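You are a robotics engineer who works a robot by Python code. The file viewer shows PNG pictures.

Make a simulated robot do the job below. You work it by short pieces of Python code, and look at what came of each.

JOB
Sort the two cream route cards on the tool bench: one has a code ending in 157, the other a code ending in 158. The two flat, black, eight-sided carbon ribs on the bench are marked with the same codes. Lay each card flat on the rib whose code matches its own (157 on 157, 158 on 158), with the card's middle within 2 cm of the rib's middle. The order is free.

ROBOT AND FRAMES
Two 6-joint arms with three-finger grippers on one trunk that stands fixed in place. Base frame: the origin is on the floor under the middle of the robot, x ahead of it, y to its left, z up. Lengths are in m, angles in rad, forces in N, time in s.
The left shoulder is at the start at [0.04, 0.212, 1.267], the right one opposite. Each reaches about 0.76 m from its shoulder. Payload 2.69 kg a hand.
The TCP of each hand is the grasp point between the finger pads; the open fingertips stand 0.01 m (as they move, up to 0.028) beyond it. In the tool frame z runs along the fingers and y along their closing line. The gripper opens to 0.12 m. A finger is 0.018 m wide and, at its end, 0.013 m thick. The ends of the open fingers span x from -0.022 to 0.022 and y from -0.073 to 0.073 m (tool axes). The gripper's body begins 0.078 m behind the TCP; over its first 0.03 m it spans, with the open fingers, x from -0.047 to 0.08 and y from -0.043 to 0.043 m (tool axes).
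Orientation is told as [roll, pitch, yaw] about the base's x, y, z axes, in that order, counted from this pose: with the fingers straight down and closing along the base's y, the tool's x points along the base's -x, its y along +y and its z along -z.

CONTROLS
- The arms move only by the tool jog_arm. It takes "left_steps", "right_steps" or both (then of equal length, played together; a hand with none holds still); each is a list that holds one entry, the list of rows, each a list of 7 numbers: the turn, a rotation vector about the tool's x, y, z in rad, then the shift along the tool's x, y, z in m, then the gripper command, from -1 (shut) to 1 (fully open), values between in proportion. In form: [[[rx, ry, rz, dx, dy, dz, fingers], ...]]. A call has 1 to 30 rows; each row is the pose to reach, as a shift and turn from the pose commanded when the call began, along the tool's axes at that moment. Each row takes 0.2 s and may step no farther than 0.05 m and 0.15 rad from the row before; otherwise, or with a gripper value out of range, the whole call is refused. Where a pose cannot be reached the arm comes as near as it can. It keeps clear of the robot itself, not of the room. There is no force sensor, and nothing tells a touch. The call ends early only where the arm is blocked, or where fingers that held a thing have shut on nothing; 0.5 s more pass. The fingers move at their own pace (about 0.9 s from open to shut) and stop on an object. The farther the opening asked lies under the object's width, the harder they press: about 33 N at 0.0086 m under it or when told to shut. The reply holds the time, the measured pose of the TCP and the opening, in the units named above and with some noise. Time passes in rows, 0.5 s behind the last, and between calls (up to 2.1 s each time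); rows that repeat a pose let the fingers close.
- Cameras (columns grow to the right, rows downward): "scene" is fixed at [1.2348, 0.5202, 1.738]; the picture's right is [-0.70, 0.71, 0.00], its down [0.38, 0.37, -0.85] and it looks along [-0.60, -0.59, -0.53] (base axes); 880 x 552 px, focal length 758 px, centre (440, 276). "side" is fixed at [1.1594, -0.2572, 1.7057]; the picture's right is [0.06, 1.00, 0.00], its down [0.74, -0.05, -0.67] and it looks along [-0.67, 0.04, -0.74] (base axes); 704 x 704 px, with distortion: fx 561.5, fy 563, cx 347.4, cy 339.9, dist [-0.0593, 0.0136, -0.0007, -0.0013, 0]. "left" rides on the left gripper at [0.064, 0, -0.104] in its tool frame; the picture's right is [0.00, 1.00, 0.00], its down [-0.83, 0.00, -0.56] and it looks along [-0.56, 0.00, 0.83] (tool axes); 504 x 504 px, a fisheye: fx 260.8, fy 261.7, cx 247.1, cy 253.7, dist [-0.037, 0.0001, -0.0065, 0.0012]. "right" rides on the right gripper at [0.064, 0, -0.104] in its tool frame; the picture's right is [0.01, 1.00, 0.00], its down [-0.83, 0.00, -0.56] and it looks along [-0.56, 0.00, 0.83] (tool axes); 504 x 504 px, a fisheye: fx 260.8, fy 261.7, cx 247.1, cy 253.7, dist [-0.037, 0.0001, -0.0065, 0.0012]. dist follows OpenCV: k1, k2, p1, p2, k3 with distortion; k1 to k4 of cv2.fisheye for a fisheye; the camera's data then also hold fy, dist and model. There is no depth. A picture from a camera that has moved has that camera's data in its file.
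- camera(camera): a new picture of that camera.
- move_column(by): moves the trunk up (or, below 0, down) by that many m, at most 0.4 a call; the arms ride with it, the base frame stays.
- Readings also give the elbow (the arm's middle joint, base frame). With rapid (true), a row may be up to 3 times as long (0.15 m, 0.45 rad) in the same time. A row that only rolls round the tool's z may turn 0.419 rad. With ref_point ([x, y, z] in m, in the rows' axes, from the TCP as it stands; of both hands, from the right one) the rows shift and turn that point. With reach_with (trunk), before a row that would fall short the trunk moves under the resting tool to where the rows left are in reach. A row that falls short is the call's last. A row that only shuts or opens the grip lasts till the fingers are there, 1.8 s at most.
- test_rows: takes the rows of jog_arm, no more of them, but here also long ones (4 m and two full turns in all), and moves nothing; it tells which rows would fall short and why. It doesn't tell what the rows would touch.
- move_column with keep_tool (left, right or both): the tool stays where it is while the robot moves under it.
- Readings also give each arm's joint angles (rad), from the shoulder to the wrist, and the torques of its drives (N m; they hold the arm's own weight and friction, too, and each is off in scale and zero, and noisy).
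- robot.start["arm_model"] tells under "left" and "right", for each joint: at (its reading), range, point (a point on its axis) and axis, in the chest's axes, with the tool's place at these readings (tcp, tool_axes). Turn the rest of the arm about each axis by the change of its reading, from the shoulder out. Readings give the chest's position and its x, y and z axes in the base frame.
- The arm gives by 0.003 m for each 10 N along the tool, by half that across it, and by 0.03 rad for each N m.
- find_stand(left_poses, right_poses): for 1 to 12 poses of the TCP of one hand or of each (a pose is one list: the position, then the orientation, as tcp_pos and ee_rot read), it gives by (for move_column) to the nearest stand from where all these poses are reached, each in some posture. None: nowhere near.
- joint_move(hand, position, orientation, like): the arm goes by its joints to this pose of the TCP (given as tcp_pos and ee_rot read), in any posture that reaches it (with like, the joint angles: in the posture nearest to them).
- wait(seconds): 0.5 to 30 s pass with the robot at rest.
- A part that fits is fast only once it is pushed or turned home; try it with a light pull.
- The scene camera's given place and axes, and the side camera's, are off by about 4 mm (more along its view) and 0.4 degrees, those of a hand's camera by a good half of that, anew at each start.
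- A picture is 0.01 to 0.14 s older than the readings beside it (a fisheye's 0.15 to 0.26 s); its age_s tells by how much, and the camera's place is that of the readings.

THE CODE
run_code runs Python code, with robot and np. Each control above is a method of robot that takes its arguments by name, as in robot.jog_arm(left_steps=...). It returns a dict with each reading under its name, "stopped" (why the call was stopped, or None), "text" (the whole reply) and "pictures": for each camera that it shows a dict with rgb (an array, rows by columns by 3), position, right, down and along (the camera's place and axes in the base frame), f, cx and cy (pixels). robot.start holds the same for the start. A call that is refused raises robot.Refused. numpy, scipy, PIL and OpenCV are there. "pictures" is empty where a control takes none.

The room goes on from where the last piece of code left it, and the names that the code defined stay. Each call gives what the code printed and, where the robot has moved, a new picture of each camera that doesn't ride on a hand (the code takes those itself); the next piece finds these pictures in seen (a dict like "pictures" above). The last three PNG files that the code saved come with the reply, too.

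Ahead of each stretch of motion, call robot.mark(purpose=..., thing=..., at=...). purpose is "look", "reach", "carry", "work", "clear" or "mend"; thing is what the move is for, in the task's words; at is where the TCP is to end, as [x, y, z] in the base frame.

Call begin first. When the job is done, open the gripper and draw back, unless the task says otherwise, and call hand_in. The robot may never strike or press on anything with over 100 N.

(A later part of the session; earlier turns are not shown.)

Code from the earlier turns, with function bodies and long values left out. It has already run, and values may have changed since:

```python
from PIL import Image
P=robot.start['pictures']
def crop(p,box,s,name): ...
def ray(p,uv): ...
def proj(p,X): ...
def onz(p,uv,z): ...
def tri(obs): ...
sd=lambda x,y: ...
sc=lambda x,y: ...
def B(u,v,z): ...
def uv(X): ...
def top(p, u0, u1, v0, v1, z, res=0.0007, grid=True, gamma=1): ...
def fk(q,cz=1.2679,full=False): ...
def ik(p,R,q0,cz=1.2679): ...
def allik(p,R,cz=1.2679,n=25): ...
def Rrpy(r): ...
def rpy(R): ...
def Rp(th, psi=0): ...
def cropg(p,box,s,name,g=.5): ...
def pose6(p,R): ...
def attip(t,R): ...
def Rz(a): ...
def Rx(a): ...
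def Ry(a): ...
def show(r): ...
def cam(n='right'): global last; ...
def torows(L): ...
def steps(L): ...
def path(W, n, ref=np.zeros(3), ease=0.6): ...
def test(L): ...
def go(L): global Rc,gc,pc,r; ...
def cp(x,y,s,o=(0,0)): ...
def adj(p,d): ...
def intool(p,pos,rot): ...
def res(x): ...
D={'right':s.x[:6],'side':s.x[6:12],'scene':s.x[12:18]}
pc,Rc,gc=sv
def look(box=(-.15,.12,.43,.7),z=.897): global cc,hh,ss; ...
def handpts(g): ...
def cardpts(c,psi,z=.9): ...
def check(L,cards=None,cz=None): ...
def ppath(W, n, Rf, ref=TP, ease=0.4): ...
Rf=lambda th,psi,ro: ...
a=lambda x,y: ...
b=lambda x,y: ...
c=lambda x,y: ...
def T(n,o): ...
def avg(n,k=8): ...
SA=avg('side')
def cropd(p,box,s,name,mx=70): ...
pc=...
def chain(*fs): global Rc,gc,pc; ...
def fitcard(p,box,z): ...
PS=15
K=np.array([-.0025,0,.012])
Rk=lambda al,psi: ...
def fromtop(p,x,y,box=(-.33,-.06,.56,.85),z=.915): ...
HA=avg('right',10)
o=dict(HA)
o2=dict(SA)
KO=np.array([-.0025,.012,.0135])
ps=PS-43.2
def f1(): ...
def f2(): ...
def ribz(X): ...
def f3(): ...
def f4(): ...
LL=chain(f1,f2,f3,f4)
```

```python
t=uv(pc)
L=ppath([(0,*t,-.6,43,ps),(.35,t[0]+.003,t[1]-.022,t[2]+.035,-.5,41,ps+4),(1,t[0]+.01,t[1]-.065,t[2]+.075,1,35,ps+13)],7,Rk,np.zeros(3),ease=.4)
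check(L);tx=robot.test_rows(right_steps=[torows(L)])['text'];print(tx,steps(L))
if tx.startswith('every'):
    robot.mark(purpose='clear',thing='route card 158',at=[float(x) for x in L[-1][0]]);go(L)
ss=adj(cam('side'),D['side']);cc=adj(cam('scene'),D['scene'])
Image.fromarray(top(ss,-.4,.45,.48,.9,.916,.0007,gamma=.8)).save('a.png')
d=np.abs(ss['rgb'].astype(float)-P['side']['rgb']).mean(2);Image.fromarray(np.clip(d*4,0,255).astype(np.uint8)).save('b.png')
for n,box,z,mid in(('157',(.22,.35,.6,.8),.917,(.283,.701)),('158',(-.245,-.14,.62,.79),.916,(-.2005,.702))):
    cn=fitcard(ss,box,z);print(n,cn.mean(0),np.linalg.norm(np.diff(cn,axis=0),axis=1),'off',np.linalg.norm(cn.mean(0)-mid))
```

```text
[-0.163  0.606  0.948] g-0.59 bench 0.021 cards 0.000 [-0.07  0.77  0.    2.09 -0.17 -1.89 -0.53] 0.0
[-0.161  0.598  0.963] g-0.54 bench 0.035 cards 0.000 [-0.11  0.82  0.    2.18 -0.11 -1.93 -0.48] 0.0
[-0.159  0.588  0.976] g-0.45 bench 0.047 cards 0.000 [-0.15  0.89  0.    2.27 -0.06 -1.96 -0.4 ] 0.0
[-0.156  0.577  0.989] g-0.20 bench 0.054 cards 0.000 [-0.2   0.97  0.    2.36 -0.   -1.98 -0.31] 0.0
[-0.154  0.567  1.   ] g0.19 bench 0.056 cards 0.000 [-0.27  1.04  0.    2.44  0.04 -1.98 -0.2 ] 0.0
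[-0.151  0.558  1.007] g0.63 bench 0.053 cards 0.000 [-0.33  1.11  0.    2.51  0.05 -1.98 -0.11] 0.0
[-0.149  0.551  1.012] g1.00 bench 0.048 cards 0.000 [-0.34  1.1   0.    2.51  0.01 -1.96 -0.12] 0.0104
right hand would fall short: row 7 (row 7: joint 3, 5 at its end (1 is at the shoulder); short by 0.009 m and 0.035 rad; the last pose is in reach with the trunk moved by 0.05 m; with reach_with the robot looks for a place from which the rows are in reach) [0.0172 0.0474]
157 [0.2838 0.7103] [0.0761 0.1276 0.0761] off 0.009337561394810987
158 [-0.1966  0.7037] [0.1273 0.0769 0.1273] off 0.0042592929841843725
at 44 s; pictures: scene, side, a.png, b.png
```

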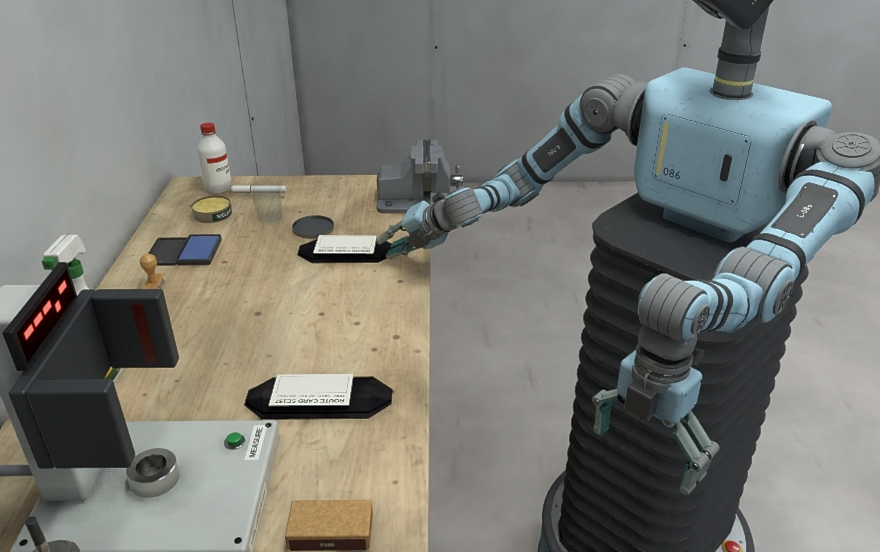

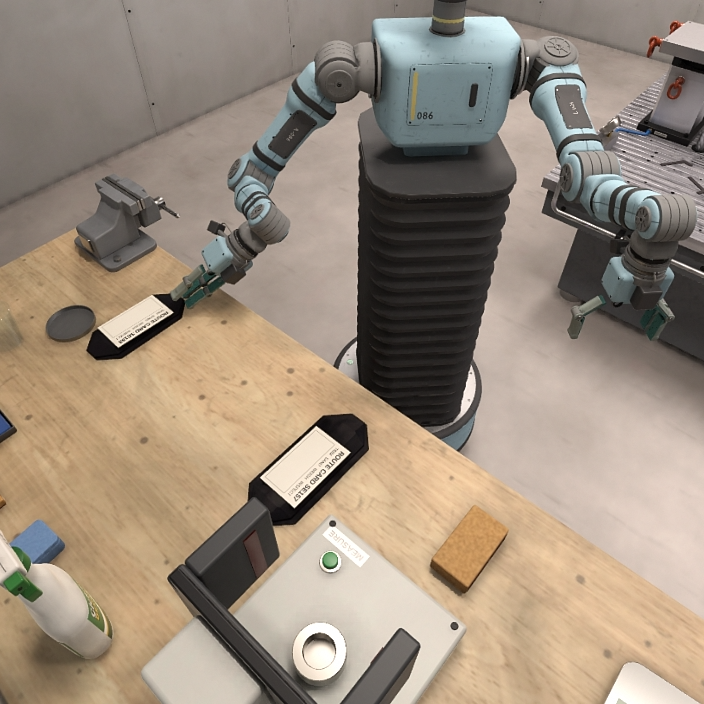

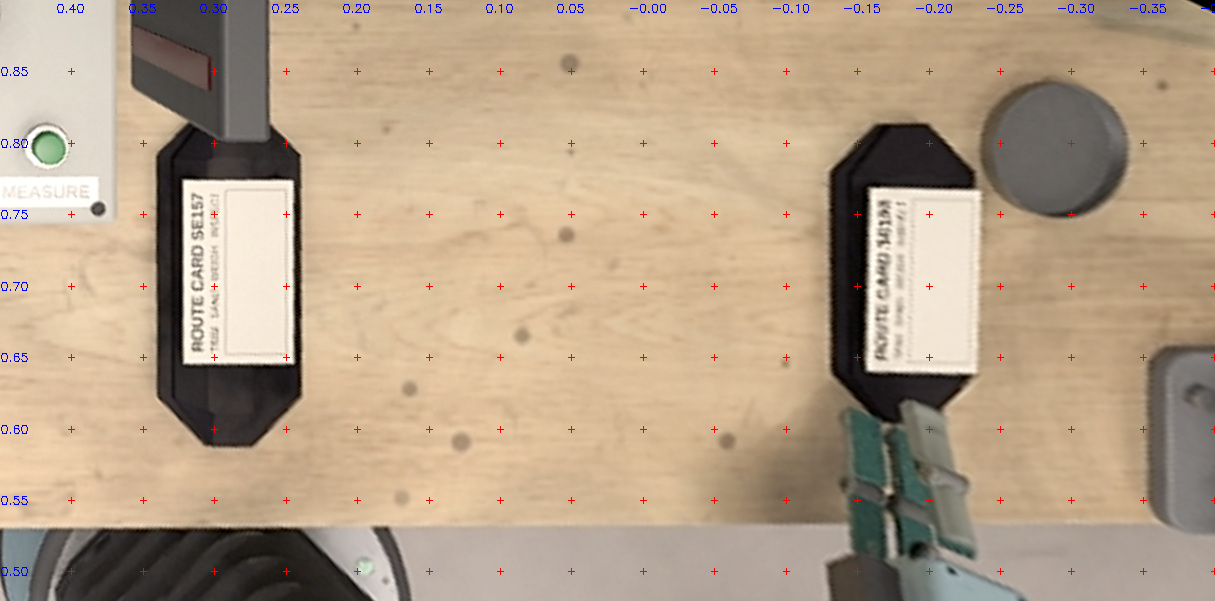

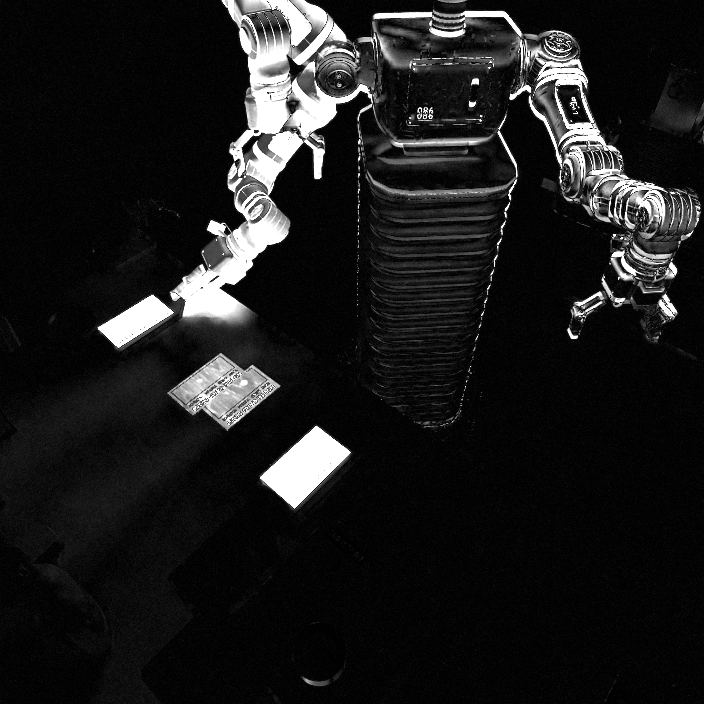

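```python
L=ppath([(0,*t,-.6,43,ps),(.35,t[0]+.025,t[1]-.02,t[2]+.035,-.5,41,ps+7),(1,t[0]+.11,t[1]-.05,t[2]+.075,1,33,ps+28)],8,Rk,np.zeros(3),ease=.4)
check(L);tx=robot.test_rows(right_steps=[torows(L)])['text'];print(tx,steps(L))
if tx.startswith('every'):
    robot.mark(purpose='clear',thing='route card 158',at=[float(x) for x in L[-1][0]]);go(L)
ss=adj(cam('side'),D['side'])
for n,box,z,mid in(('157',(.22,.35,.6,.8),.917,(.283,.701)),('158',(-.245,-.14,.62,.79),.916,(-.2005,.702))):
    cn=fitcard(ss,box,z);print(n,cn.mean(0),np.linalg.norm(np.diff(cn,axis=0),axis=1),'off',np.linalg.norm(cn.mean(0)-mid))
```

```text
[-0.159  0.607  0.946] g-0.59 bench 0.020 cards 0.000 [-0.06  0.75  0.    2.08 -0.18 -1.89 -0.55] 0.0
[-0.149  0.601  0.959] g-0.56 bench 0.032 cards 0.000 [-0.07  0.77  0.    2.15 -0.15 -1.92 -0.53] 0.0
[-0.137  0.594  0.971] g-0.50 bench 0.043 cards 0.000 [-0.07  0.79  0.    2.23 -0.12 -1.94 -0.52] 0.0
[-0.12   0.587  0.982] g-0.35 bench 0.052 cards 0.000 [-0.08  0.79  0.    2.31 -0.11 -1.94 -0.51] 0.0
[-0.101  0.581  0.993] g-0.07 bench 0.056 cards 0.000 [-0.08  0.77  0.    2.38 -0.11 -1.93 -0.52] 0.0
[-0.079  0.575  1.002] g0.30 bench 0.057 cards 0.000 [-0.07  0.73  0.    2.43 -0.13 -1.89 -0.54] 0.0
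[-0.059  0.571  1.008] g0.68 bench 0.054 cards 0.000 [-0.08  0.69  0.    2.47 -0.16 -1.84 -0.58] 0.0
[-0.042  0.567  1.013] g1.00 bench 0.050 cards 0.000 [-0.08  0.65  0.    2.49 -0.18 -1.79 -0.6 ] 0.0
every row is in reach [0.0217 0.087 ]
t 45.8 stopped None tcp uvz [-0.0432  0.5461  1.0255] rot [-0.992  0.005  0.782] w 0.1195
  q [-0.082, 0.654, 0.0, 2.491, -0.175, -1.792, -0.602] tq [4.35, 6.43, 0.86, 3.49, -0.92, 0.7, -0.12] chest [-0.0004, -0.0011, 1.2572]
  cmd uvz [-0.0423  0.5456  1.0267] [-0.9948  0.0019  0.7825]
157 [0.2839 0.7103] [0.0763 0.1275 0.0763] off 0.00929131182750015
158 [-0.1965  0.7036] [0.1275 0.077  0.1275] off 0.004309846142111215
at 46 s; pictures: scene, side
```

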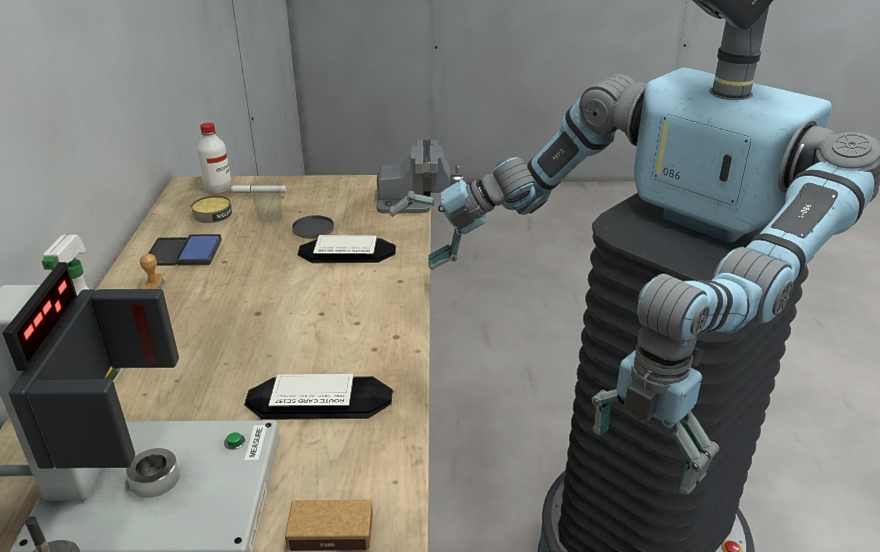

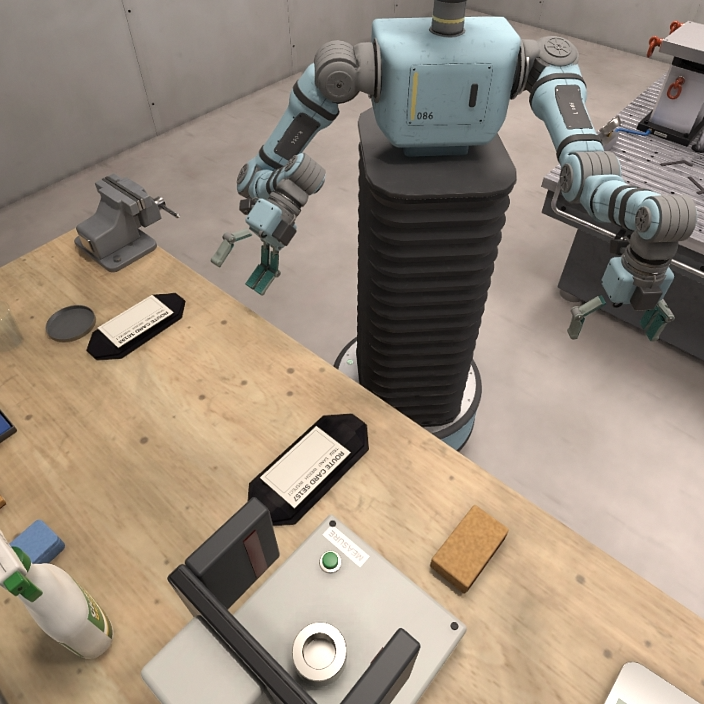

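Request:
hand_in()

```text
Handed in.
```

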